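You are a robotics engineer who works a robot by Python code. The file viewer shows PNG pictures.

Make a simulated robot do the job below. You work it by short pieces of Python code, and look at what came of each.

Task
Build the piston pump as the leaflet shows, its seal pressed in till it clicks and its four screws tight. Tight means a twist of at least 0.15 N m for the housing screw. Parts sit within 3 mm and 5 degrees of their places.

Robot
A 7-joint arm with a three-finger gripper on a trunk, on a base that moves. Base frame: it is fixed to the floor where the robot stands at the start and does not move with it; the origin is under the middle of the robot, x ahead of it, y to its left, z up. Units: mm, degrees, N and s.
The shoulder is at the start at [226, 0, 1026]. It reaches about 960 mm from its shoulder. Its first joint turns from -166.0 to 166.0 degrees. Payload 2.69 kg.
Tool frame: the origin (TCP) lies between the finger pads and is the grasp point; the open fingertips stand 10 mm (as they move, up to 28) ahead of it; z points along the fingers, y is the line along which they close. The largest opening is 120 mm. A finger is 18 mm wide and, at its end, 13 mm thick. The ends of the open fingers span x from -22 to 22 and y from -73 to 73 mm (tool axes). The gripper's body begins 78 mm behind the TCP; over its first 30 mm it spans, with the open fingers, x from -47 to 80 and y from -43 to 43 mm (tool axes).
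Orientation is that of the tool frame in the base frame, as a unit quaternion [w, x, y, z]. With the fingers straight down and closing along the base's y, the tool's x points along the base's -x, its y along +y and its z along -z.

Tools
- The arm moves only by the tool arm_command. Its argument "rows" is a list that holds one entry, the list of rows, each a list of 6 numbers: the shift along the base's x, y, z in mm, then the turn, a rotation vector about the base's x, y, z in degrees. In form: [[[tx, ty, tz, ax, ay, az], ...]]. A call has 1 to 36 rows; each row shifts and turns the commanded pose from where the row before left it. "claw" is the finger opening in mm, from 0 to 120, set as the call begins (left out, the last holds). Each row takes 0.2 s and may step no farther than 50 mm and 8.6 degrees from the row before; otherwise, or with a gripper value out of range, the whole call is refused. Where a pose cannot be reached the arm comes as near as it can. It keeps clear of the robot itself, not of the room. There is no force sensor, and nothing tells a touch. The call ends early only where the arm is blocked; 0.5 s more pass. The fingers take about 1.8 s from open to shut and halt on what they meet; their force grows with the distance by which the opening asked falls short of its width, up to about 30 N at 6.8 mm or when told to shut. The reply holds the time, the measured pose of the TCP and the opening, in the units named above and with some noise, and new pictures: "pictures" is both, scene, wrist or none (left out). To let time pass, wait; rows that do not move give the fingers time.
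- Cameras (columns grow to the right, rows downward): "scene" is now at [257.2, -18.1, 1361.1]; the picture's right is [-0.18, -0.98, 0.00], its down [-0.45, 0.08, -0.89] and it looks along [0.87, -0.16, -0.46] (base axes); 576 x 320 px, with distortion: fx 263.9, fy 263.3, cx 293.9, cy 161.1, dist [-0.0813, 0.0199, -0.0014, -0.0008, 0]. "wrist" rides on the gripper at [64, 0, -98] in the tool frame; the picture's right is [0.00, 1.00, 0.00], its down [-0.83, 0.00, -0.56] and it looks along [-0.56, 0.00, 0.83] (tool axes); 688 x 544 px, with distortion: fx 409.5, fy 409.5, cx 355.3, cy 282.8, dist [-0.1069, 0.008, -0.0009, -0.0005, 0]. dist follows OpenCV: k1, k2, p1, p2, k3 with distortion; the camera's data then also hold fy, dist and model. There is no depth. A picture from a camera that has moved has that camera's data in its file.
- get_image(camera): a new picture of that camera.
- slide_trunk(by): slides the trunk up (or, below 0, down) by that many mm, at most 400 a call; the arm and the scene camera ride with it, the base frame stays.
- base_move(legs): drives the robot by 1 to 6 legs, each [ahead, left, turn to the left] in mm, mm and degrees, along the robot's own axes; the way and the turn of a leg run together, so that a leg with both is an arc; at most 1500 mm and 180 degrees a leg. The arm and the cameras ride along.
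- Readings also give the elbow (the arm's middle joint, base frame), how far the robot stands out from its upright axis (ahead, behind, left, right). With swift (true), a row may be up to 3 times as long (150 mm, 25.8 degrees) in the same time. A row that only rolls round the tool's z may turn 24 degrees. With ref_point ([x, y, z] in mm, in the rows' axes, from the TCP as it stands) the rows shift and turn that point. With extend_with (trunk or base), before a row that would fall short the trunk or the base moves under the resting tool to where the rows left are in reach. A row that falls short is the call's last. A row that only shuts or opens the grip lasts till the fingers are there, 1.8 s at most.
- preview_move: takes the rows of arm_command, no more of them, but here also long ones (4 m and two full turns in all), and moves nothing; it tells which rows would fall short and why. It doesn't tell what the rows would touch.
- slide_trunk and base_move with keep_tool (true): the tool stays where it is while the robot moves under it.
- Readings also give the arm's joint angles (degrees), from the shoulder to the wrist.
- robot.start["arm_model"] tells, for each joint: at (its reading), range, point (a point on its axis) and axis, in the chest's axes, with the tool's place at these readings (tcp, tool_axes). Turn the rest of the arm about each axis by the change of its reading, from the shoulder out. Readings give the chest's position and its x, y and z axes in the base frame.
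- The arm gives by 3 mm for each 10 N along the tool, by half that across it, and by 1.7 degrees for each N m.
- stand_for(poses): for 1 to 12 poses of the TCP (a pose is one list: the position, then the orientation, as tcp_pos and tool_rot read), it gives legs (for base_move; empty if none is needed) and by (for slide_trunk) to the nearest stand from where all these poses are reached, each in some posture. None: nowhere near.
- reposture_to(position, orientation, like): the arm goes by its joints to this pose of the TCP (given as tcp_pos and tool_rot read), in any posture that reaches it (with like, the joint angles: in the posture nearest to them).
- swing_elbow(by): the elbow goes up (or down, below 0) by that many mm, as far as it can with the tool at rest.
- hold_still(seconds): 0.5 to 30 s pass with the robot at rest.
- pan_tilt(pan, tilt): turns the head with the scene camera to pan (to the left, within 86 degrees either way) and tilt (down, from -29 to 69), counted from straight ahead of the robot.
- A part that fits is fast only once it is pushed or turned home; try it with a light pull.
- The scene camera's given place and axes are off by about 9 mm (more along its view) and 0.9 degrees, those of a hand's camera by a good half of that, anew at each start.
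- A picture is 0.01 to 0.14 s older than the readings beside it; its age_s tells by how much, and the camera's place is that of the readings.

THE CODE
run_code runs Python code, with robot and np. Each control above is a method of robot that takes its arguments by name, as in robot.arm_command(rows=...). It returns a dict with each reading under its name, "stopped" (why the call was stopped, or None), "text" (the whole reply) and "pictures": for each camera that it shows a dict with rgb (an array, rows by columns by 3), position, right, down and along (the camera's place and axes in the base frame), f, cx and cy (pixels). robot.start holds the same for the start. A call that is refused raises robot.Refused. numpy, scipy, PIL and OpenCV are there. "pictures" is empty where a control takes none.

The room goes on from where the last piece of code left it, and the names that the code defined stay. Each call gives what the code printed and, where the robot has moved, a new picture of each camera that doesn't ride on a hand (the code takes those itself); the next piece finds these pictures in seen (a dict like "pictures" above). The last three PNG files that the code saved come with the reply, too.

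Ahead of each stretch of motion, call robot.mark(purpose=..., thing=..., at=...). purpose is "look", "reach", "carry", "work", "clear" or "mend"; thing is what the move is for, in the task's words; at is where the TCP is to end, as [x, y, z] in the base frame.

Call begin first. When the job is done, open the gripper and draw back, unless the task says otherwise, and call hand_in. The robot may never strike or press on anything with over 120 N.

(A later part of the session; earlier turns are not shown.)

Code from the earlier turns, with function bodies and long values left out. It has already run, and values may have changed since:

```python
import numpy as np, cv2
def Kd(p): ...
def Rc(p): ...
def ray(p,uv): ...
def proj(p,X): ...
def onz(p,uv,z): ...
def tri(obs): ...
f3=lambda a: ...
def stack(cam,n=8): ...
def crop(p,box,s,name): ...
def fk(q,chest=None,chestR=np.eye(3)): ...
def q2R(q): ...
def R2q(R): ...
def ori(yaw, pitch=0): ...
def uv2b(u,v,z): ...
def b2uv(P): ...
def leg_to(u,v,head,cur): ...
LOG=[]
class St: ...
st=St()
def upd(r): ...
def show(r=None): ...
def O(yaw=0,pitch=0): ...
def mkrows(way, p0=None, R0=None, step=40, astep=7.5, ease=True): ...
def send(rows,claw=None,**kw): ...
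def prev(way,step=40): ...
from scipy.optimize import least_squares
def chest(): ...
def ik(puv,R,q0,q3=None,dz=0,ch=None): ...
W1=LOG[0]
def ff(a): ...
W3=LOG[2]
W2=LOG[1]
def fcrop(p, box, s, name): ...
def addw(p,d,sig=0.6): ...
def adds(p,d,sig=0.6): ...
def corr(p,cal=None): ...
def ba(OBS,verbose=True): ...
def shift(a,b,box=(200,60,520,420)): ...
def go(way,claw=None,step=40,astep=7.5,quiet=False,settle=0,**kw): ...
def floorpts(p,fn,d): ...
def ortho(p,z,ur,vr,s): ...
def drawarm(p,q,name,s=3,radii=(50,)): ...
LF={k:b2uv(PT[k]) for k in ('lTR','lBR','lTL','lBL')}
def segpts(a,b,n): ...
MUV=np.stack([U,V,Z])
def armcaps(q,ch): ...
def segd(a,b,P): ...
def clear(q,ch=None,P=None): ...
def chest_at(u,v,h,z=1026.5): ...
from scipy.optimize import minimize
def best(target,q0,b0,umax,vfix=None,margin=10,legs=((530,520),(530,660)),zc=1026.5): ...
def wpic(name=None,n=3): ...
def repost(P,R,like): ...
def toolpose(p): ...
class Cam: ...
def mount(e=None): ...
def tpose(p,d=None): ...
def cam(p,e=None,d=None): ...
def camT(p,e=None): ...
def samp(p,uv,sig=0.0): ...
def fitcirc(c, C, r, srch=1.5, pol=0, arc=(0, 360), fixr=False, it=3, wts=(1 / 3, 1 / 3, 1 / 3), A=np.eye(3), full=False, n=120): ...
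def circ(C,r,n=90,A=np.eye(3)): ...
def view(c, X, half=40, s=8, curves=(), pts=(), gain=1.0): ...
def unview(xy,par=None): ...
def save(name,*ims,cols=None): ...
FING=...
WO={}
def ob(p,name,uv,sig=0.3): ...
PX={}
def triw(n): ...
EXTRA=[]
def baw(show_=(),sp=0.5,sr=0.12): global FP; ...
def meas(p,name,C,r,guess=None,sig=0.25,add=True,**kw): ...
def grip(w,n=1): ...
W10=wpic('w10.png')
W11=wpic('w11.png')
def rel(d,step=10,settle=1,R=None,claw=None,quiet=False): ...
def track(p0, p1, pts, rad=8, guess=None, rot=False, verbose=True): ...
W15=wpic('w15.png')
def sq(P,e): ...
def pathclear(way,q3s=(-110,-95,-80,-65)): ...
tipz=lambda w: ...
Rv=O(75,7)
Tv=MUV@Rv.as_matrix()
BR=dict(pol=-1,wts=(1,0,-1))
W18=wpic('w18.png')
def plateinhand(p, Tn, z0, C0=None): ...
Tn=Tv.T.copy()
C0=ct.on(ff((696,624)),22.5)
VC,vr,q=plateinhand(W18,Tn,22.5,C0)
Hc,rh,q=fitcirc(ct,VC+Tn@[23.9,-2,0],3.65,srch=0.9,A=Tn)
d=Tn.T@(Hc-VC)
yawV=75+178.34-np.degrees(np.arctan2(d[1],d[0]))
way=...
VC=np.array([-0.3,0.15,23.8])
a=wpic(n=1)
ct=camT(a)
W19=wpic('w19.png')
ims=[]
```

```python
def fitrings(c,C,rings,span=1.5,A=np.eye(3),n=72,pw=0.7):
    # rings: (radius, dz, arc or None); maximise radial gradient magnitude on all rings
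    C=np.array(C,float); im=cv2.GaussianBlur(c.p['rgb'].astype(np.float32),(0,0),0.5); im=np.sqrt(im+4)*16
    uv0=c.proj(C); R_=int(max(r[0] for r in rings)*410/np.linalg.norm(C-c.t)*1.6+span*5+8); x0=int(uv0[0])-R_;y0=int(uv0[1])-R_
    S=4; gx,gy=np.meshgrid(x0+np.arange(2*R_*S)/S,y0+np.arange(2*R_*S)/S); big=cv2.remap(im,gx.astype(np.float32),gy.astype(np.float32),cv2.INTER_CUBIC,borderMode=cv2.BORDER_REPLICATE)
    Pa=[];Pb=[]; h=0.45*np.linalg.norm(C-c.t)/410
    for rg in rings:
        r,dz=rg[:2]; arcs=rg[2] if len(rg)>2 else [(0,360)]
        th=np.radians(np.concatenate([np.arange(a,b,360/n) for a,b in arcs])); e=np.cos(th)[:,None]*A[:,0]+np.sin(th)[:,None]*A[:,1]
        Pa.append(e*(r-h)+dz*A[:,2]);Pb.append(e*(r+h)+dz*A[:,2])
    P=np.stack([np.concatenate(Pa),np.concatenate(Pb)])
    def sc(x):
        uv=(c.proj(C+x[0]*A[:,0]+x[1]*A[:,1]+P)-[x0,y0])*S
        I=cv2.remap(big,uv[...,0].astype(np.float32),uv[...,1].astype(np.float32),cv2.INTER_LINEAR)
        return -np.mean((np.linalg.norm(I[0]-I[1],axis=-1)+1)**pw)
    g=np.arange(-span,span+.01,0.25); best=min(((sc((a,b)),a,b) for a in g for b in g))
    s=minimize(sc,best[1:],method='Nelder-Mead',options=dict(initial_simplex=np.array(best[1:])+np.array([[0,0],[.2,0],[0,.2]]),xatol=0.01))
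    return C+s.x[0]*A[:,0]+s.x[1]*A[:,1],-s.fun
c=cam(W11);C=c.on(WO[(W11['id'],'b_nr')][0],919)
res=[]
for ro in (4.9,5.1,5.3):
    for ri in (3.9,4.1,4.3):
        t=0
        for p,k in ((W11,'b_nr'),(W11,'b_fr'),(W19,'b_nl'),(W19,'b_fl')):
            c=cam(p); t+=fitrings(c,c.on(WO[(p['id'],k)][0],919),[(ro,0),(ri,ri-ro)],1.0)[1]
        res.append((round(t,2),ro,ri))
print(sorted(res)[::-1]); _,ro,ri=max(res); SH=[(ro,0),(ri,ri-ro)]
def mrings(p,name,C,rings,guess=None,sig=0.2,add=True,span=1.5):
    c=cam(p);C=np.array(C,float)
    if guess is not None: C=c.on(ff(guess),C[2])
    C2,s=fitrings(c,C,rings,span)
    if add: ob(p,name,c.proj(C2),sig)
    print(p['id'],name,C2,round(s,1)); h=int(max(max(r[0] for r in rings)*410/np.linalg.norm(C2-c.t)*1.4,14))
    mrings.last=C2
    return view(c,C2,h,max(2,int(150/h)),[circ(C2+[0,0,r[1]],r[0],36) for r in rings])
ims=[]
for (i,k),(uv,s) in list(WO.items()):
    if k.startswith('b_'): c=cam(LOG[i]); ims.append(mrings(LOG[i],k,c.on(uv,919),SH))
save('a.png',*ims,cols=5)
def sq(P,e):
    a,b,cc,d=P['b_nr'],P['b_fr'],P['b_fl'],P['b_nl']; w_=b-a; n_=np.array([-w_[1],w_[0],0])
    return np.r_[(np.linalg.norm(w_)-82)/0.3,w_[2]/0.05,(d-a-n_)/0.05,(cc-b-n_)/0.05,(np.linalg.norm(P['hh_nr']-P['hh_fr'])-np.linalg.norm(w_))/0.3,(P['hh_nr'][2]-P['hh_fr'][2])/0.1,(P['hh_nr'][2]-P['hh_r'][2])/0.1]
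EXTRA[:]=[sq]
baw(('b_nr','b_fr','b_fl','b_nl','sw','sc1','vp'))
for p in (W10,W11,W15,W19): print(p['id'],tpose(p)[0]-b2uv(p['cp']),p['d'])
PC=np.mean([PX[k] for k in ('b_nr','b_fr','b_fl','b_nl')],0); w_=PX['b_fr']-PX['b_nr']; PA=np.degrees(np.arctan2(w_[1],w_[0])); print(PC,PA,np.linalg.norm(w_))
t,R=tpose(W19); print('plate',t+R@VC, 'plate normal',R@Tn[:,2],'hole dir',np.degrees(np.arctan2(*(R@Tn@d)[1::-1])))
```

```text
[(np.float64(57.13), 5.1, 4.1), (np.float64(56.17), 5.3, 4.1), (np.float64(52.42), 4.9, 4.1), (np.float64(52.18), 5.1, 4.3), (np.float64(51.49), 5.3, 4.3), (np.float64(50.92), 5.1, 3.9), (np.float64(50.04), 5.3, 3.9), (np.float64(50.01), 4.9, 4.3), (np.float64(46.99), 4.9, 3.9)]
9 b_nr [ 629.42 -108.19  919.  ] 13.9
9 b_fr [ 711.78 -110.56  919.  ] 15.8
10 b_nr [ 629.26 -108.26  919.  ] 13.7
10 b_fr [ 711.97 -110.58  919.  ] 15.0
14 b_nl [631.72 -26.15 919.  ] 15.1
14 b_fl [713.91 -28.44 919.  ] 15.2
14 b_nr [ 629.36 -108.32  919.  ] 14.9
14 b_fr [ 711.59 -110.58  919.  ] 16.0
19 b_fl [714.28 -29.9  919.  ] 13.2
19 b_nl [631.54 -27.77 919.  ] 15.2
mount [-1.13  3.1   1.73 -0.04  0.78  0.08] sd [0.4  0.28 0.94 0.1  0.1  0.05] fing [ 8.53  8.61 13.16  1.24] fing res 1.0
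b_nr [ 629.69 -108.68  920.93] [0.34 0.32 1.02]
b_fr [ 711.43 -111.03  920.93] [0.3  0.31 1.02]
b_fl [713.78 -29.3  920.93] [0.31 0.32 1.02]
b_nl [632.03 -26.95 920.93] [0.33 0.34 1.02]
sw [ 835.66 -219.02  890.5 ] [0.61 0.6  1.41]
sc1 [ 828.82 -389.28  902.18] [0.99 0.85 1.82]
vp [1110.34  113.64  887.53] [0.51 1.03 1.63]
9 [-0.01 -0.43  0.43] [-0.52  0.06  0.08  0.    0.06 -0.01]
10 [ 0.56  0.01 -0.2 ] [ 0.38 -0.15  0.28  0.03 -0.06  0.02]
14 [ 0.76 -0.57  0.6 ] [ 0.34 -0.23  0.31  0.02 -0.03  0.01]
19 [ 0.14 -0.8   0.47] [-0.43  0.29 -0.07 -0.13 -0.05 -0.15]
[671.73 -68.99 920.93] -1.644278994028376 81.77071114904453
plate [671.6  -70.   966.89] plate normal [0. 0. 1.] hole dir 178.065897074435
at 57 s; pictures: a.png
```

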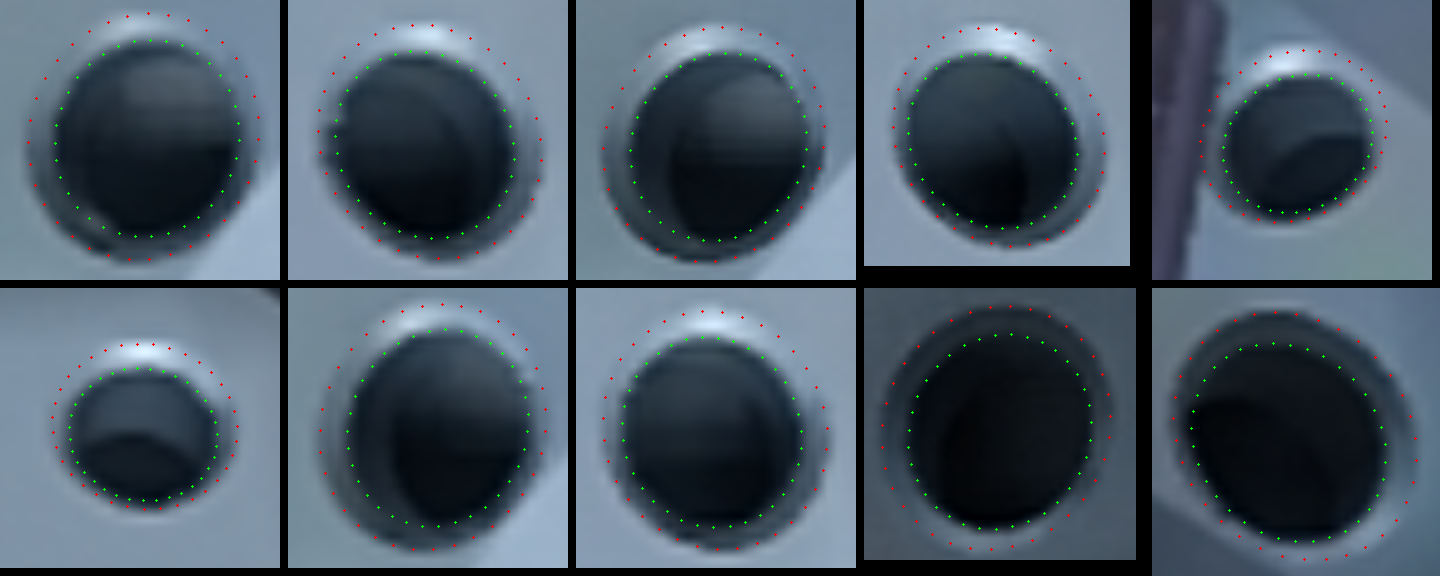

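```python
import inspect
def fprior(P,e): 
    ct=camT(LOG[0],e); a=ct.ray(FING[0][0]); b=ct.ray(FING[4][0])
    A_=ct.on(FING[0][0],60.6,1);B_=ct.on(FING[4][0],-60.6,1)
    return np.array([((A_[2]+B_[2])/2-8.9)/0.4])
EXTRA[:]=[sq,fprior]
baw(('b_nr','sw','vp','bush'))
def pump():
    global PC,PA
    PC=np.mean([PX[k] for k in ('b_nr','b_fr','b_fl','b_nl')],0); w_=PX['b_fr']-PX['b_nr']; PA=np.degrees(np.arctan2(w_[1],w_[0])); print('pump',PC,PA,np.linalg.norm(w_))
pump()
ct=camT(W18); VC,vr,q=plateinhand(W18,Tn,23.5,ct.on(ff((696,624)),23.5)); print(VC,2*vr)
t,R=tpose(W19); P=t+R@VC; print('plate',P)
rel((PC[0]-P[0],PC[1]-P[1],PC[2]+13+3+7.3-P[2]),step=14,settle=2)
W20=wpic('w20.png')
def locate(p,keys,show_=False):
    # shift of the tool (true minus assumed) from the body's screw holes; sets p['d']
    c=cam(p); ims=[]; uv=[]
    for k in keys:
        C2,s=fitrings(c,PX[k],SH,2.5); uv.append(c.proj(C2)); ob(p,k,uv[-1],0.2); ims.append(view(c,C2,22,6,[circ(C2,5.1,36)]))
    d0=p.get('d',np.zeros(6))
    f=lambda x:np.r_[(cam(p,None,x).proj([PX[k] for k in keys])-np.array(uv)).ravel()/0.15,x/[1,1,1,.08,.08,.15]]
    s=least_squares(f,d0); p['d']=s.x; print('locate',s.x,'res px',np.abs(s.fun[:-6]).max()*0.15,'tool-cmd',tpose(p)[0]-b2uv(p['cp']))
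    if show_: save('loc.png',*ims)
locate(W20,('b_fl','b_nl'))
t,R=tpose(W20); print('plate - pump',t+R@VC-PC,'hole dir',np.degrees(np.arctan2(*(R@Tn@d)[1::-1]))-180-PA)
```

```text
mount [-1.22  3.09  2.49 -0.03  0.78  0.08] sd [0.39 0.28 0.38 0.1  0.1  0.05] fing [ 9.19  8.6  13.14  1.18] fing res 1.0
b_nr [ 629.72 -108.67  920.25] [0.33 0.32 0.67]
sw [ 835.67 -219.    889.74] [0.62 0.6  1.12]
vp [1110.39  113.79  886.65] [0.51 1.02 1.3 ]
bush [1122.72 -206.44  900.19] [0.37 0.47 1.15]
pump [671.75 -68.99 920.25] -1.6416939868003981 81.73530908368757
[ 0.16  0.11 23.86] 59.18995157917291
plate [671.69 -69.46 966.77]
t 58.3 tcp uv [672.55 -65.38 966.6 ] yaw-TH,pitch,roll [-101.94    6.98   -0.07] w 60.0 q [24.2, 105.5, -62.5, 135.4, 125.2, -102.3, -139.9] elbow [ 814. -368. 1138.] trunk [-603.0, 10.0] stopped None
   err to cmd [ 0.49  0.15 -0.18] [ 0.03  0.07 -0.15]
locate [ 0.24 -0.53  0.37 -0.   -0.01 -0.13] res px 0.028271977253609748 tool-cmd [ 0.52 -0.61 -0.07]
plate - pump [ 0.35  0.14 22.75] hole dir -0.303574555824319
at 58 s; pictures: scene, w20.png
```

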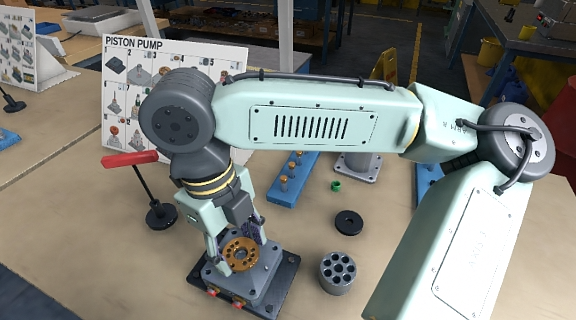

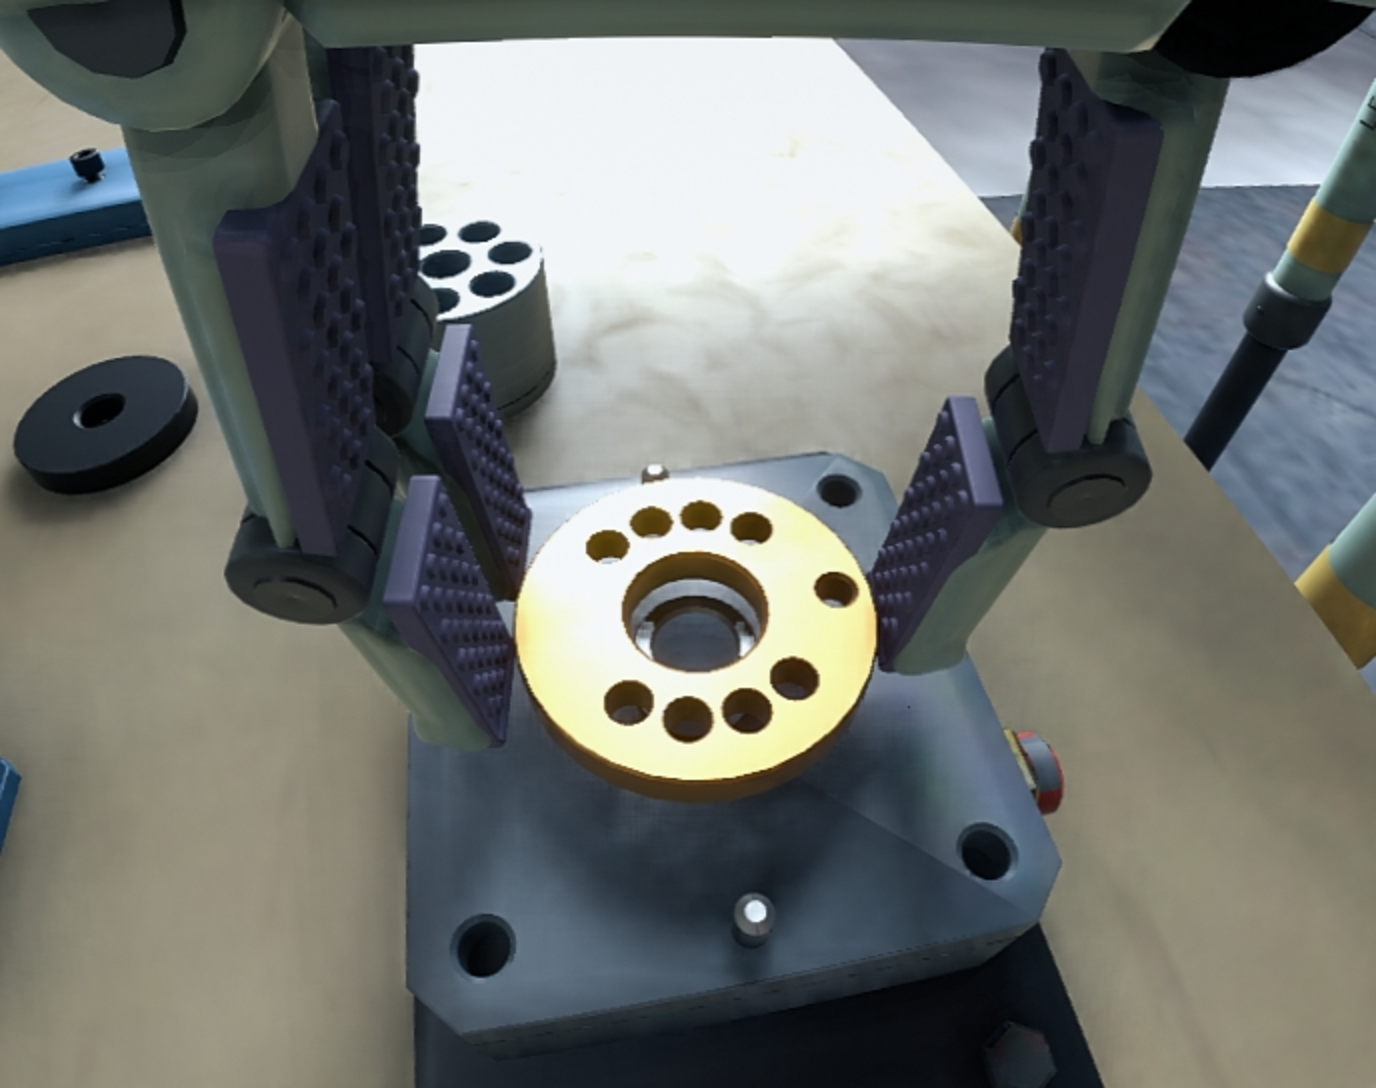

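```python
rel((-0.3,-0.1,-16.5),step=6,settle=2,R=O(yawV+0.3,7))
W21=wpic('w21.png')
locate(W21,('b_fl','b_nl'))
t,R=tpose(W21); print('plate - pump',t+R@VC-PC)
print(plateinhand(W21,Tn,23.5,VC),plateinhand(W20,Tn,23.5,VC))
```

```text
t 59.6 tcp uv [672.1 -65.6 951.4] yaw-TH,pitch,roll [-101.55    6.97    0.23] w 60.0 q [24.4, 105.0, -64.5, 136.9, 123.3, -100.9, -140.1] elbow [ 817. -367. 1137.] trunk [-603.0, 10.0] stopped None
   err to cmd [0.34 0.02 1.12] [ 0.03 -0.23 -0.02]
locate [ 0.03 -0.71  0.63  0.   -0.   -0.07] res px 0.01426820596427092 tool-cmd [ 0.15 -0.92  1.41]
plate - pump [-0.25 -0.28  7.74]
(array([-0.03,  0.28, 23.88]), np.float64(29.795277329078626), np.float64(0.050071496792934)) (array([-0.11,  0.23, 23.89]), np.float64(29.73117913963215), np.float64(0.06636854063218574))
at 60 s; pictures: scene, w21.png
```

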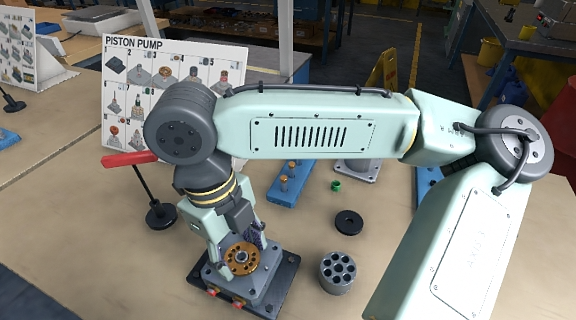

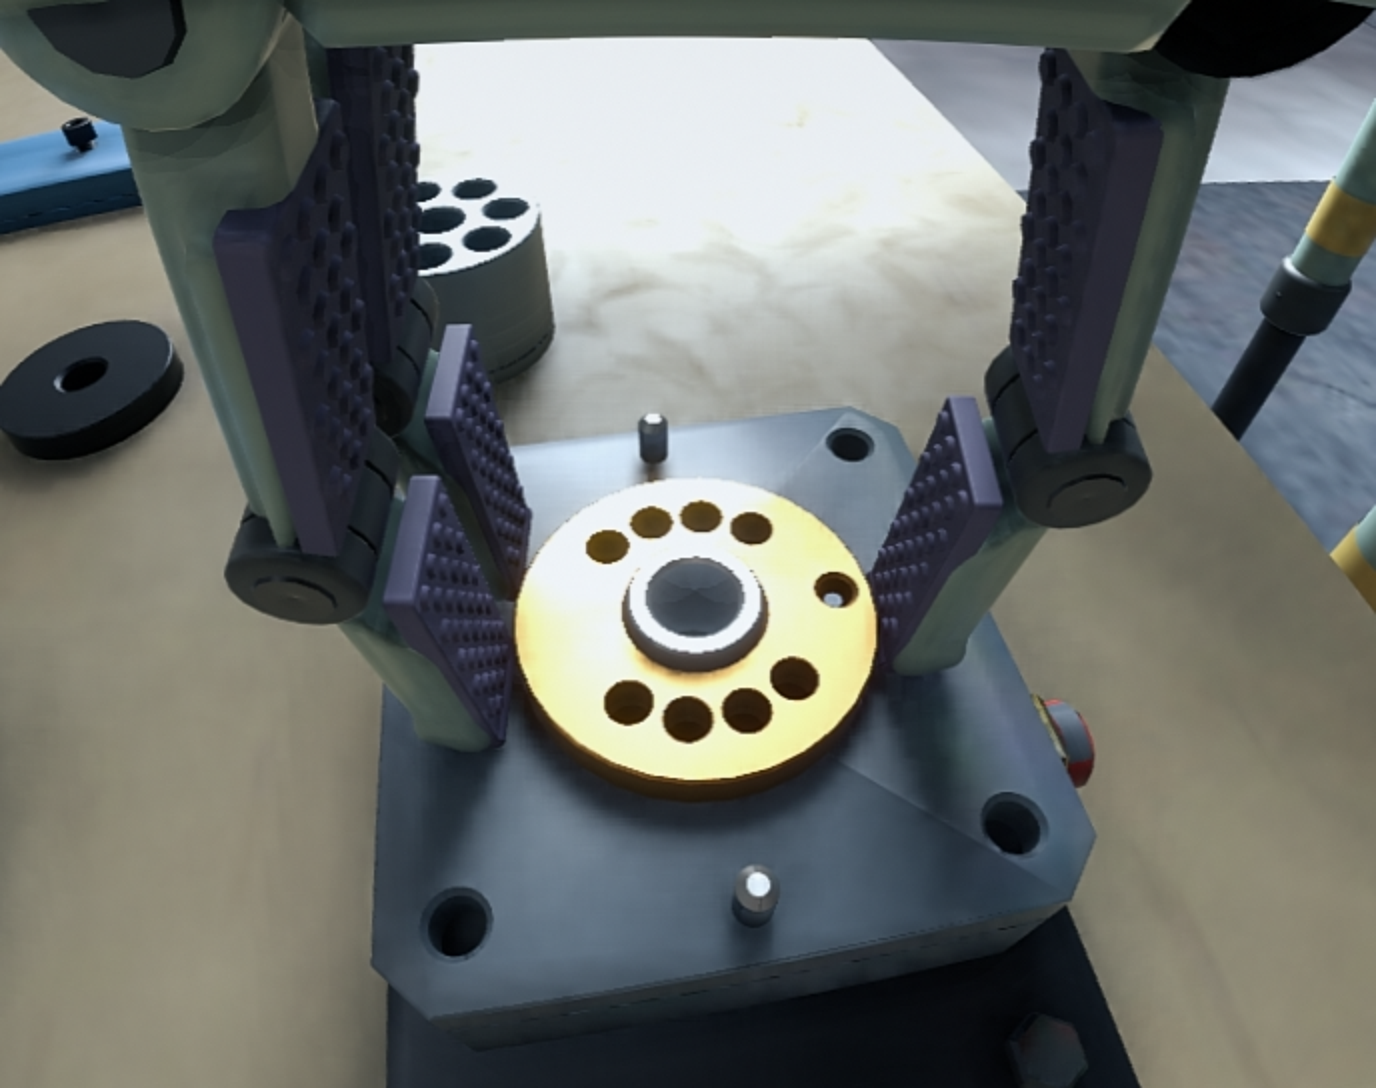

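```python
c=cam(W3)
# leaflet plane from its corners
TL,TR,BL,BRr=[LF[k] for k in ('lTL','lTR','lBL','lBR')]
ex=(TR-TL+BRr-BL); ex/=np.linalg.norm(ex); ey=(BL-TL+BRr-TR); ey-=ex*(ey@ex); ey/=np.linalg.norm(ey)
print(np.linalg.norm(TR-TL),np.linalg.norm(BL-TL))
def rect(x0,y0,w,h,s):
    gx,gy=np.meshgrid(x0+np.arange(w*s)/s,y0+np.arange(h*s)/s); uv=c.proj(TL+gx[...,None]*ex+gy[...,None]*ey).astype(np.float32)
    return cv2.remap(W3['rgb'],uv[...,0],uv[...,1],cv2.INTER_LANCZOS4)
save('a.png',rect(-10,-10,440,320,3))
save('b.png',rect(90,125,160,90,10))
save('c.png',rect(170,35,160,90,10))
```

```text
422.014878920209 299.8634393458888
at 60 s; pictures: a.png, b.png, c.png
```

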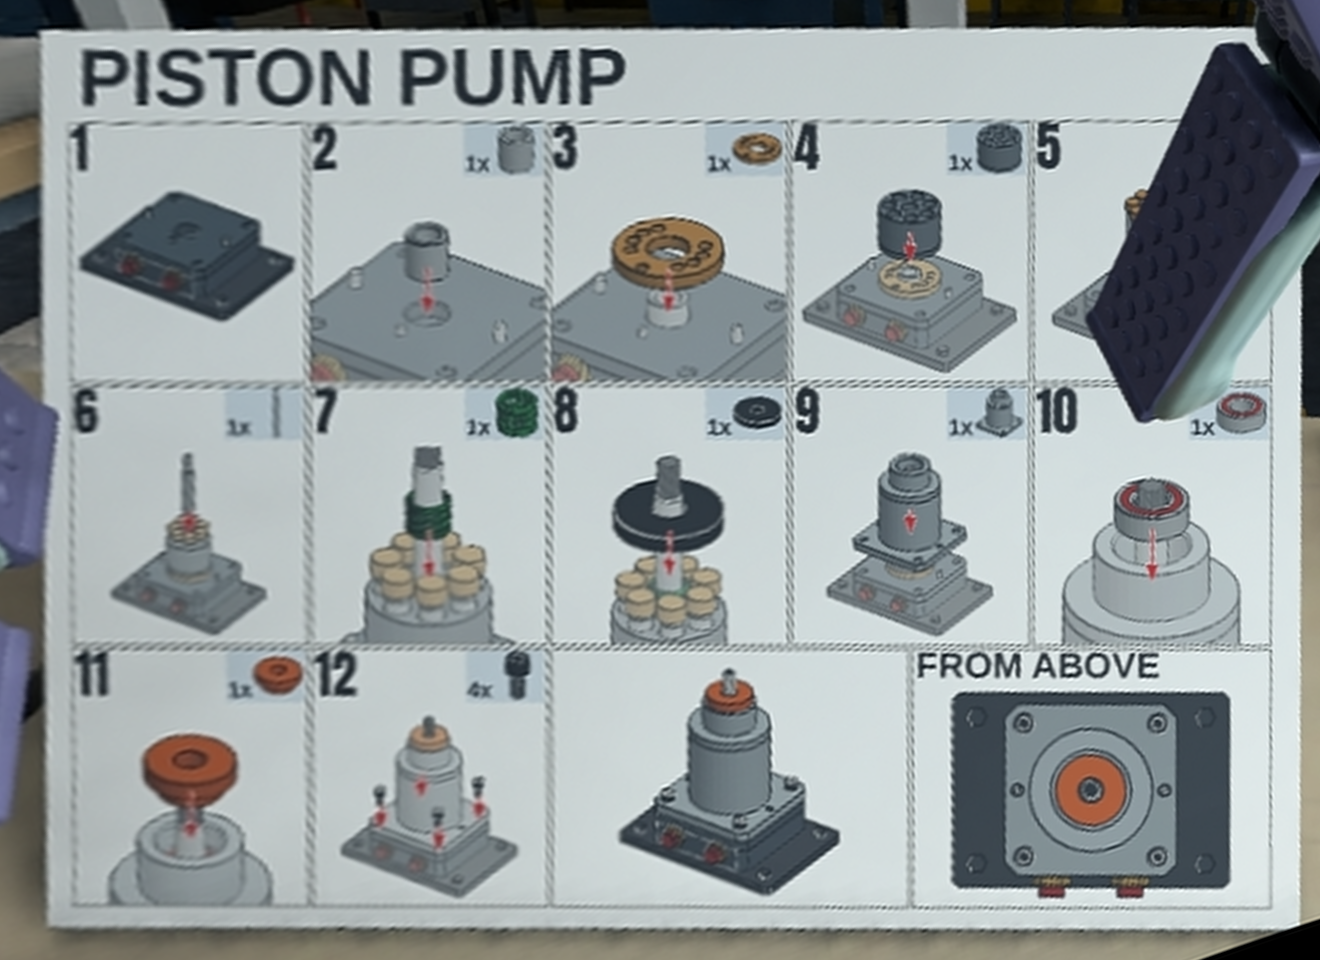

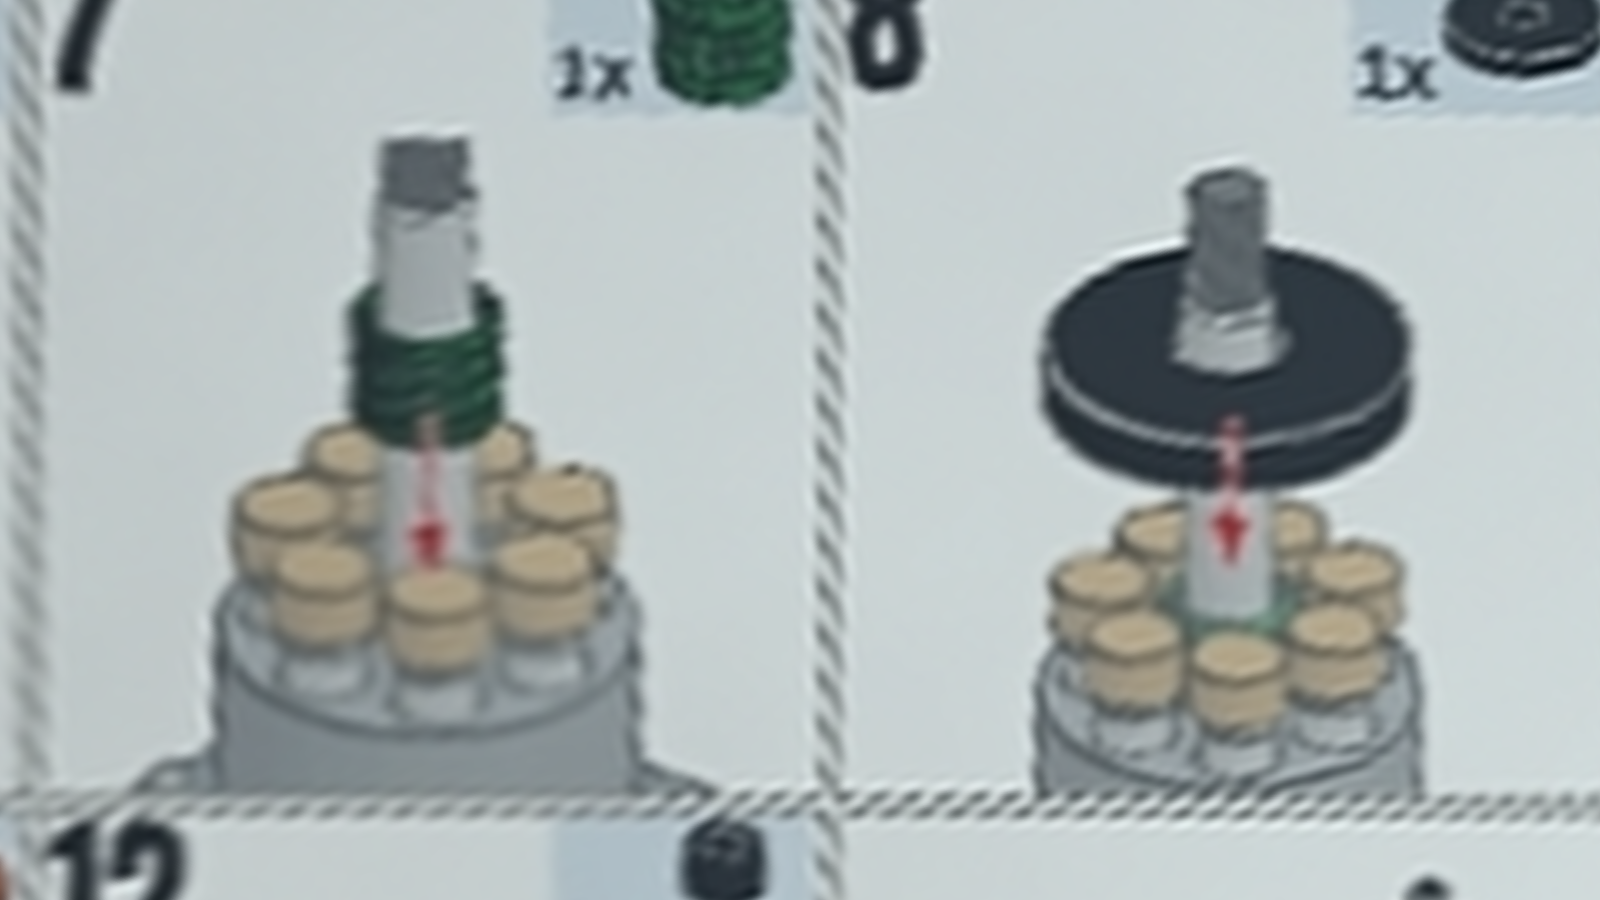

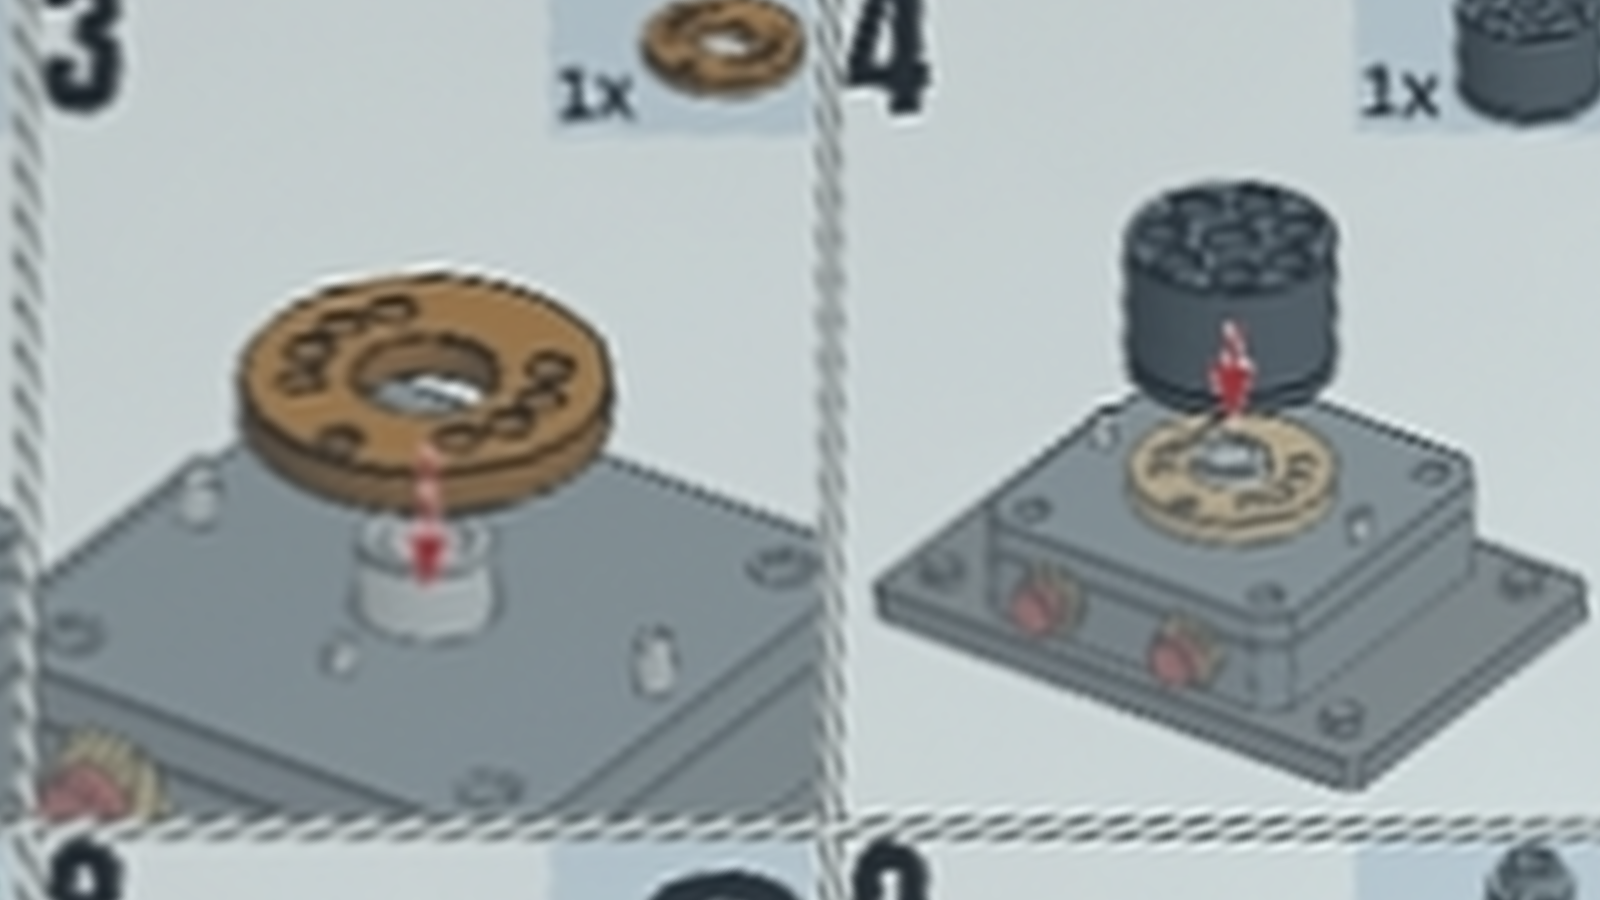

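```python
c=cam(W21); print('barrel',c.on(ff((440,218)),922),cam(W20).on(ff((445,263)),922),cam(W1).on(ff((62,787)),922))
ob(W21,'blk',ff((440,218)),1.0);ob(W20,'blk',ff((445,263)),1.0); print(triw('blk'))
robot.mark(purpose="clear", thing="valve plate", at=list(uv2b(672,-66,975)))
rel((0,0,1.2),settle=0,quiet=True); grip(78)
way=[((672,-64,985),O(yawV,7)),((700,-170,1005),O(222,3)),((714,-224,985),O(200,0))]
prev(way+[((714,-224,932),O(200,0))])
robot.mark(purpose="reach", thing="cylinder barrel", at=list(uv2b(714,-224,932)))
go(way,settle=2,astep=8.3)
W22=wpic('w22.png')
```

```text
barrel [ 713.57 -220.73  922.  ] [ 714.39 -220.91  922.  ] [ 713.63 -226.65  922.  ]
[ 714.34 -224.86  919.76]
grip 77.9 t 60.8 err [ 0.44  0.01 -0.08]
11 would fall short: row 11 (row 11: joint 4 at its end (1 is at the shoulder); short by 9.0 mm and 0.0 degrees; the last pose is in reach with the trunk moved by -50.0 mm; with extend_with the robot looks for a place from which the rows are in reach)
t 63.2 tcp uv [ 714.44 -224.87  983.7 ] yaw-TH,pitch,roll [-159.91   -0.25   -0.05] w 77.9 q [68.5, 103.0, -51.1, 142.5, 129.2, -101.1, -117.2] elbow [ 643. -566. 1125.] trunk [-603.0, 10.0] stopped None
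   err to cmd [ 0.44 -0.87 -1.3 ] [ 0.17 -0.19  0.09]
at 63 s; pictures: scene, w22.png
```

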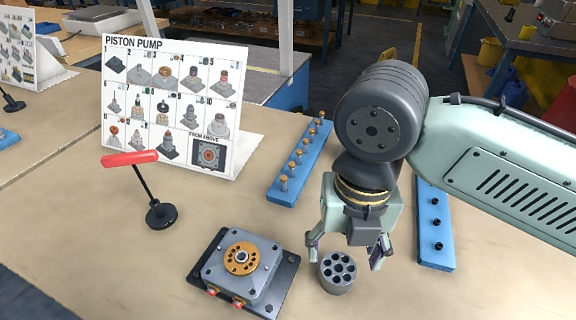

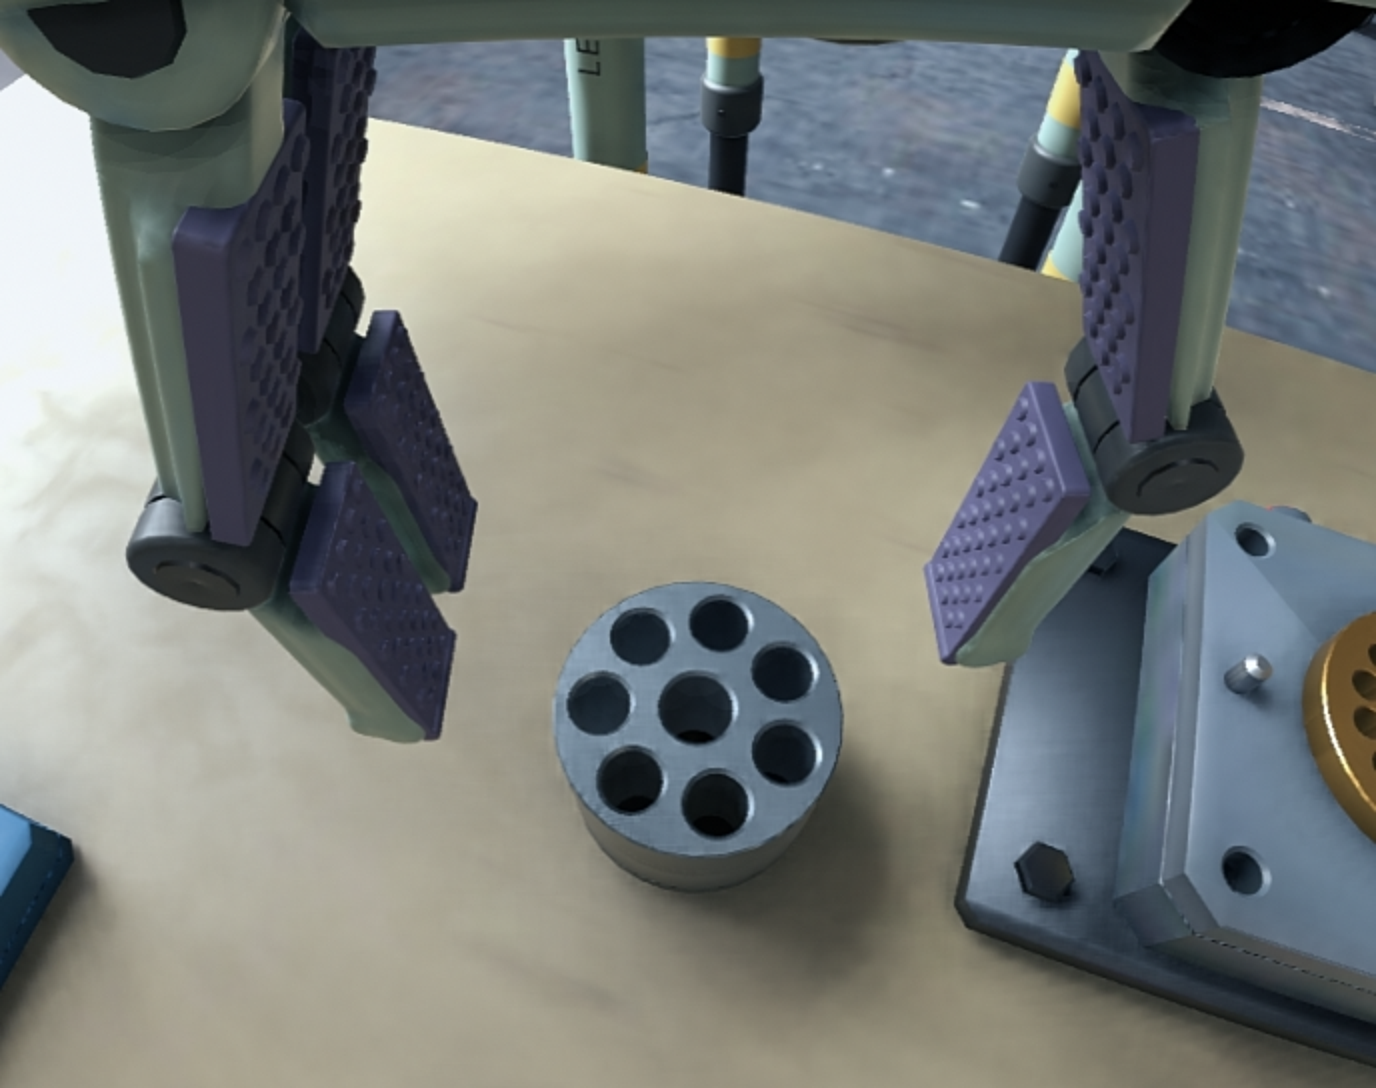

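```python
ims=[mrings(W22,'b_nr',PX['b_nr'],SH,span=2.5),mrings(W22,'b_fr',PX['b_fr'],SH,span=2.5)]
c=cam(W22); zb=921
C,r_,q=fitcirc(c,c.on(ff((698,712)),zb),30,srch=1.5); print(C,2*r_,q)
ob(W22,'blk',c.proj(C),0.25)
for p in (W20,W21):
    cc=cam(p); C1,r1,q=fitcirc(cc,cc.on(WO[(p['id'],'blk')][0],zb),7.5,srch=1.5,pol=1); ob(p,'blk',cc.proj(C1),0.5)
ims.append(meas(W1,'blk',C,r_,(62,787),srch=2,sig=0.5))
baw(('b_nr','blk')); pump()
c=cam(W22); zb=PX['blk'][2]; C,r_,q=fitcirc(c,PX['blk'],r_,srch=1.0); print(C,2*r_,q)
G=[(599,703),(640,636),(720,622),(784,671),(786,752),(716,804),(631,779)]
best_=[]
for ro in (6.4,6.6,6.8,7.0,7.2):
    for dc in (0.6,0.8,1.0):
        best_.append((round(sum(fitrings(c,c.on(ff(g),zb),[(ro,0),(ro-dc,-dc)],0.75)[1] for g in G[::2]),1),ro,dc))
print(sorted(best_)[::-1][:5]); _,ro,dc=max(best_); BH=[(ro,0),(ro-dc,-dc)]
Hs=np.array([fitrings(c,c.on(ff(g),zb),BH,1.0)[0] for g in G]); m=Hs.mean(0); dd=Hs-m
ang=np.degrees(np.arctan2(dd[:,1],dd[:,0])); print(m,np.linalg.norm(dd,axis=1),ang,(ang+91.64+25.7)%(360/7)-25.7)
for h in (38,40,42,44):
    C2,_,q=fitcirc(c,C-[0,0,h],r_+.3,srch=2,arc=[(-30,70)],fixr=True); print(h,C2-C,q)
ims.append(view(c,C-[0,0,10],90,5,[circ(C,r_),circ(C-[0,0,40],r_+.3)]+[circ(h_,ro,30) for h_ in Hs]))
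save('a.png',*ims[:3]);save('b.png',ims[3])
```

```text
22 b_nr [ 630.21 -108.83  920.25] 15.5
22 b_fr [ 712.14 -111.27  920.26] 15.4
[ 715.46 -222.78  921.  ] 58.69343124988404 0.0719923929415715
0 blk [ 713.83 -224.57  921.  ] d 58.68 q 0.18
mount [-1.48  3.04  2.46  0.04  0.8   0.09] sd [0.3  0.25 0.37 0.08 0.09 0.05] fing [ 9.    8.57 13.11  1.04] fing res 0.96
b_nr [ 629.57 -108.64  919.66] [0.24 0.22 0.51]
blk [ 714.75 -222.81  919.95] [0.29 0.35 0.62]
pump [671.69 -68.83 919.66] -1.6101058549870668 81.96711950324254
[ 714.75 -222.81  919.95] 58.99279548143231 0.06723725137047042
[(np.float64(58.6), 6.8, 0.6), (np.float64(58.6), 6.6, 0.6), (np.float64(58.0), 7.0, 1.0), (np.float64(57.9), 7.0, 0.8), (np.float64(56.4), 6.8, 0.8)]
[ 715.19 -223.25  919.95] [19.96 19.88 19.98 19.95 19.97 19.87 19.9 ] [ -71.94 -123.67 -175.05  133.6    81.96   30.61  -20.88] [19.7  19.4  19.45 19.52 19.31 19.39 19.33]
38 [  0.68   0.01 -38.  ] 0.04269605120147091
40 [  0.42  -0.1  -40.  ] 0.053110544210237975
42 [  0.16  -0.22 -42.  ] 0.05208290962117325
44 [ -0.1   -0.38 -44.  ] 0.07725547641469532
at 63 s; pictures: a.png, b.png
```

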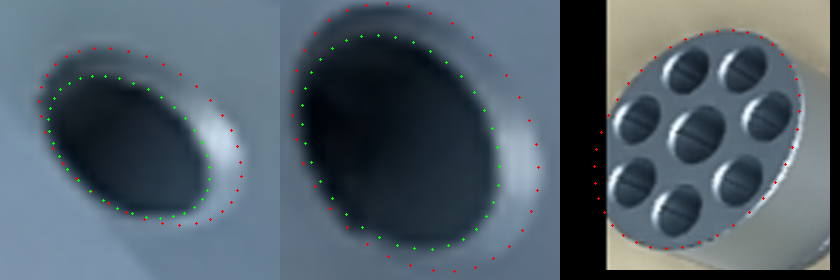

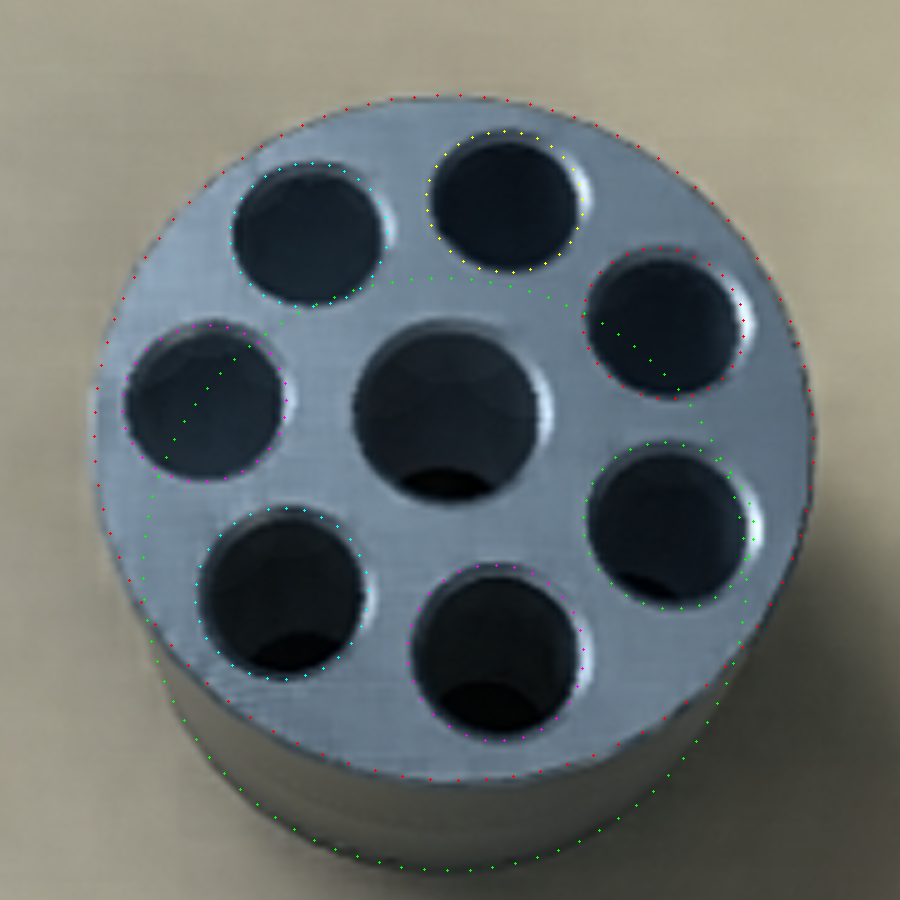

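```python
Rb=O(200,4); Tb=MUV@Rb.as_matrix()
off=tpose(W22)[0]-b2uv(st.cp); print(off)
g=np.array([714.8,-222.8,912])-Tb@[0,0,19]-off*[1,1,0]; print(g)
prev([(g,Rb)])
go([(g+[0,0,25],Rb),(g,Rb)],step=20,settle=0)
grip(50)
W23=wpic('w23.png')
ct=camT(W23); Tn=Tb.T.copy()
for z0 in (10,11,12):
    C,r_,q=fitcirc(ct,[0,0,z0],29.5,srch=2,A=Tn); print(C,2*r_,q)
```

```text
[-0.06 -0.47 -0.4 ]
[ 716.11 -221.88  930.95]
3 every row is in reach
t 64.4 tcp uv [ 717.63 -223.01  930.  ] yaw-TH,pitch,roll [-159.88    4.06    0.08] w 77.9 q [66.7, 100.7, -62.6, 145.3, 122.2, -97.9, -116.6] elbow [ 660. -565. 1110.] trunk [-603.0, 10.0] stopped None
   err to cmd [ 1.52 -1.13 -0.95] [-0.1   0.01  0.12]
grip 59.5 t 65.3 err [ 1.52 -1.13 -0.95]
[-1.4   0.38 10.1 ] 59.22924115094804 0.11343922724373456
[-2.03  0.36 11.14] 59.815961330019036 0.11411404124579505
[-0.83  0.56 12.06] 57.613317250211864 0.39572835831191355
at 65 s; pictures: scene, w23.png
```

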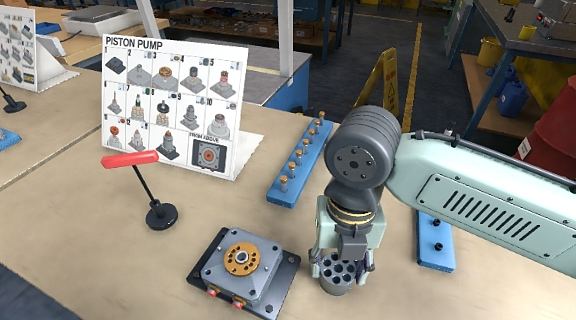

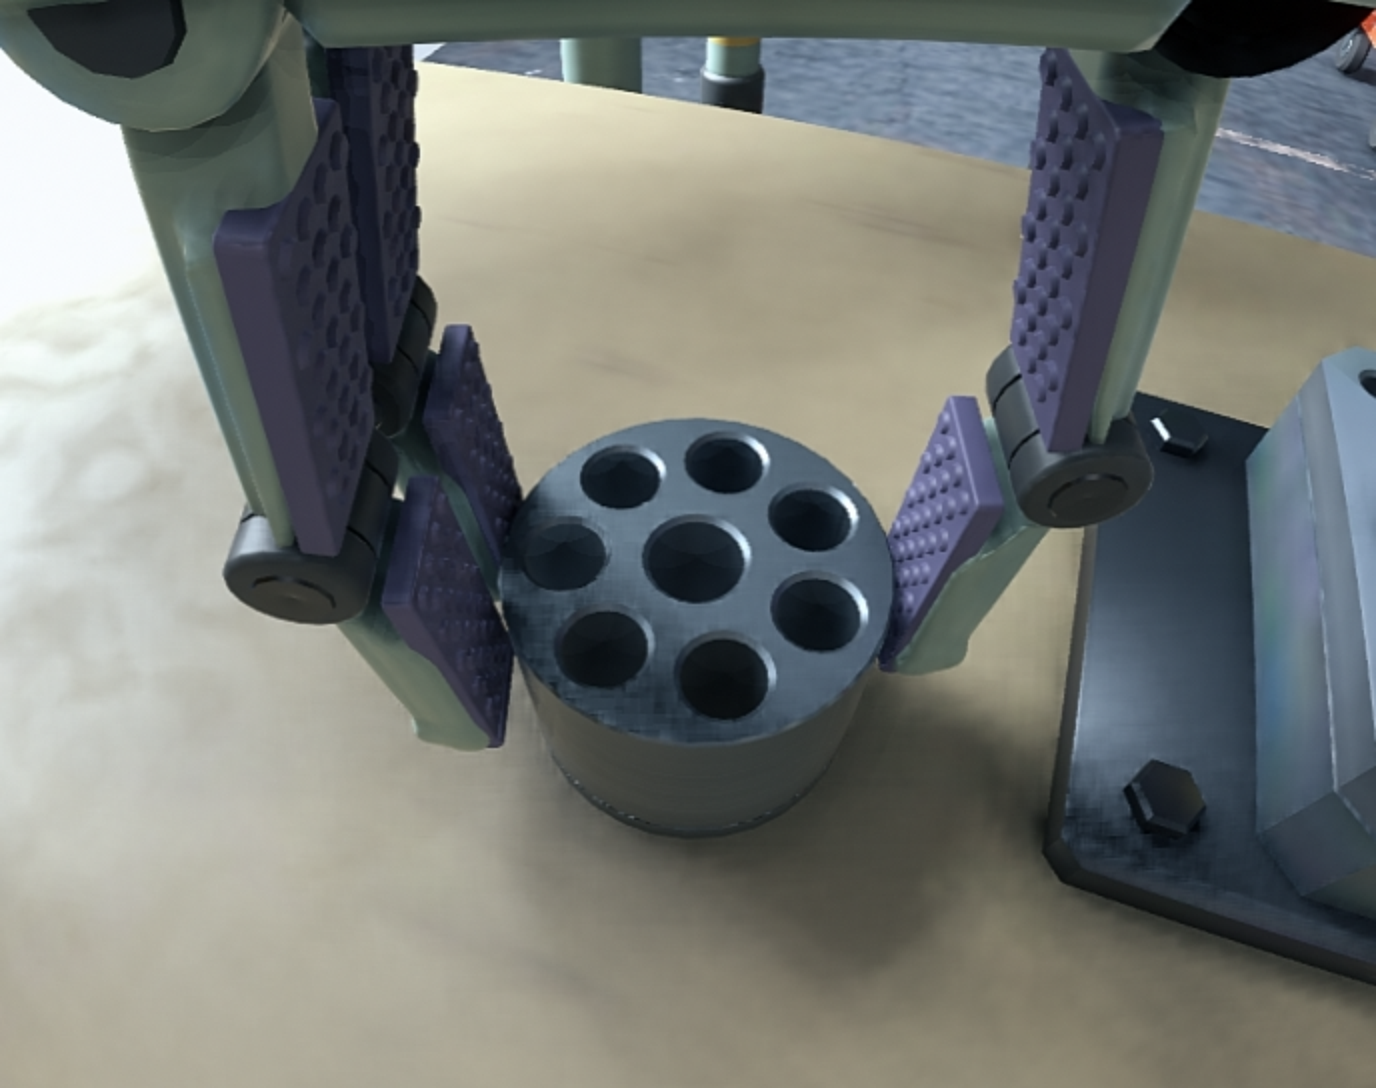

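```python
BC=np.array([-1.35,0.38,10.0]); yawB=200-19.45; Rb2=O(yawB,4); Tb2=MUV@Rb2.as_matrix()
hov=PC+[0,0,13+5+41.7]-Tb2@BC; print(hov)
robot.mark(purpose="carry", thing="cylinder barrel", at=list(uv2b(*(hov-[0,0,10]))))
go([(b2uv(st.cp)+[0,5,50],Rb),((700,-165,1005),O(192,4)),(hov+[0,-6,10],Rb2),(hov,Rb2)],step=30,settle=2)
W24=wpic('w24.png')
locate(W24,('b_fr','b_fl'))
ct=camT(W24); C,r_,q=fitcirc(ct,BC,29.6,srch=1,A=Tn); print(C,2*r_,q)
t,R=tpose(W24); print('barrel top - pump',t+R@BC-PC,'axis',R@Tn[:,2])
```

```text
[673.73 -68.43 989.24]
t 67.6 tcp uv [673.92 -66.75 988.  ] yaw-TH,pitch,roll [-179.38    4.03   -0.04] w 59.5 q [33.3, 109.9, -58.6, 135.1, 130.0, -94.7, -70.5] elbow [ 783. -412. 1164.] trunk [-603.0, 10.0] stopped None
   err to cmd [ 0.19  1.67 -1.24] [0.04 0.03 0.07]
locate [ 0.91 -0.44 -0.51 -0.   -0.    0.01] res px 0.008249883963600269 tool-cmd [ 1.16  0.22 -0.82]
[-1.17  0.26  9.99] 59.34825671496701 0.04969253688195281
barrel top - pump [ 1.15  0.22 58.88] axis [ 0. -0.  1.]
at 68 s; pictures: scene, w24.png
```

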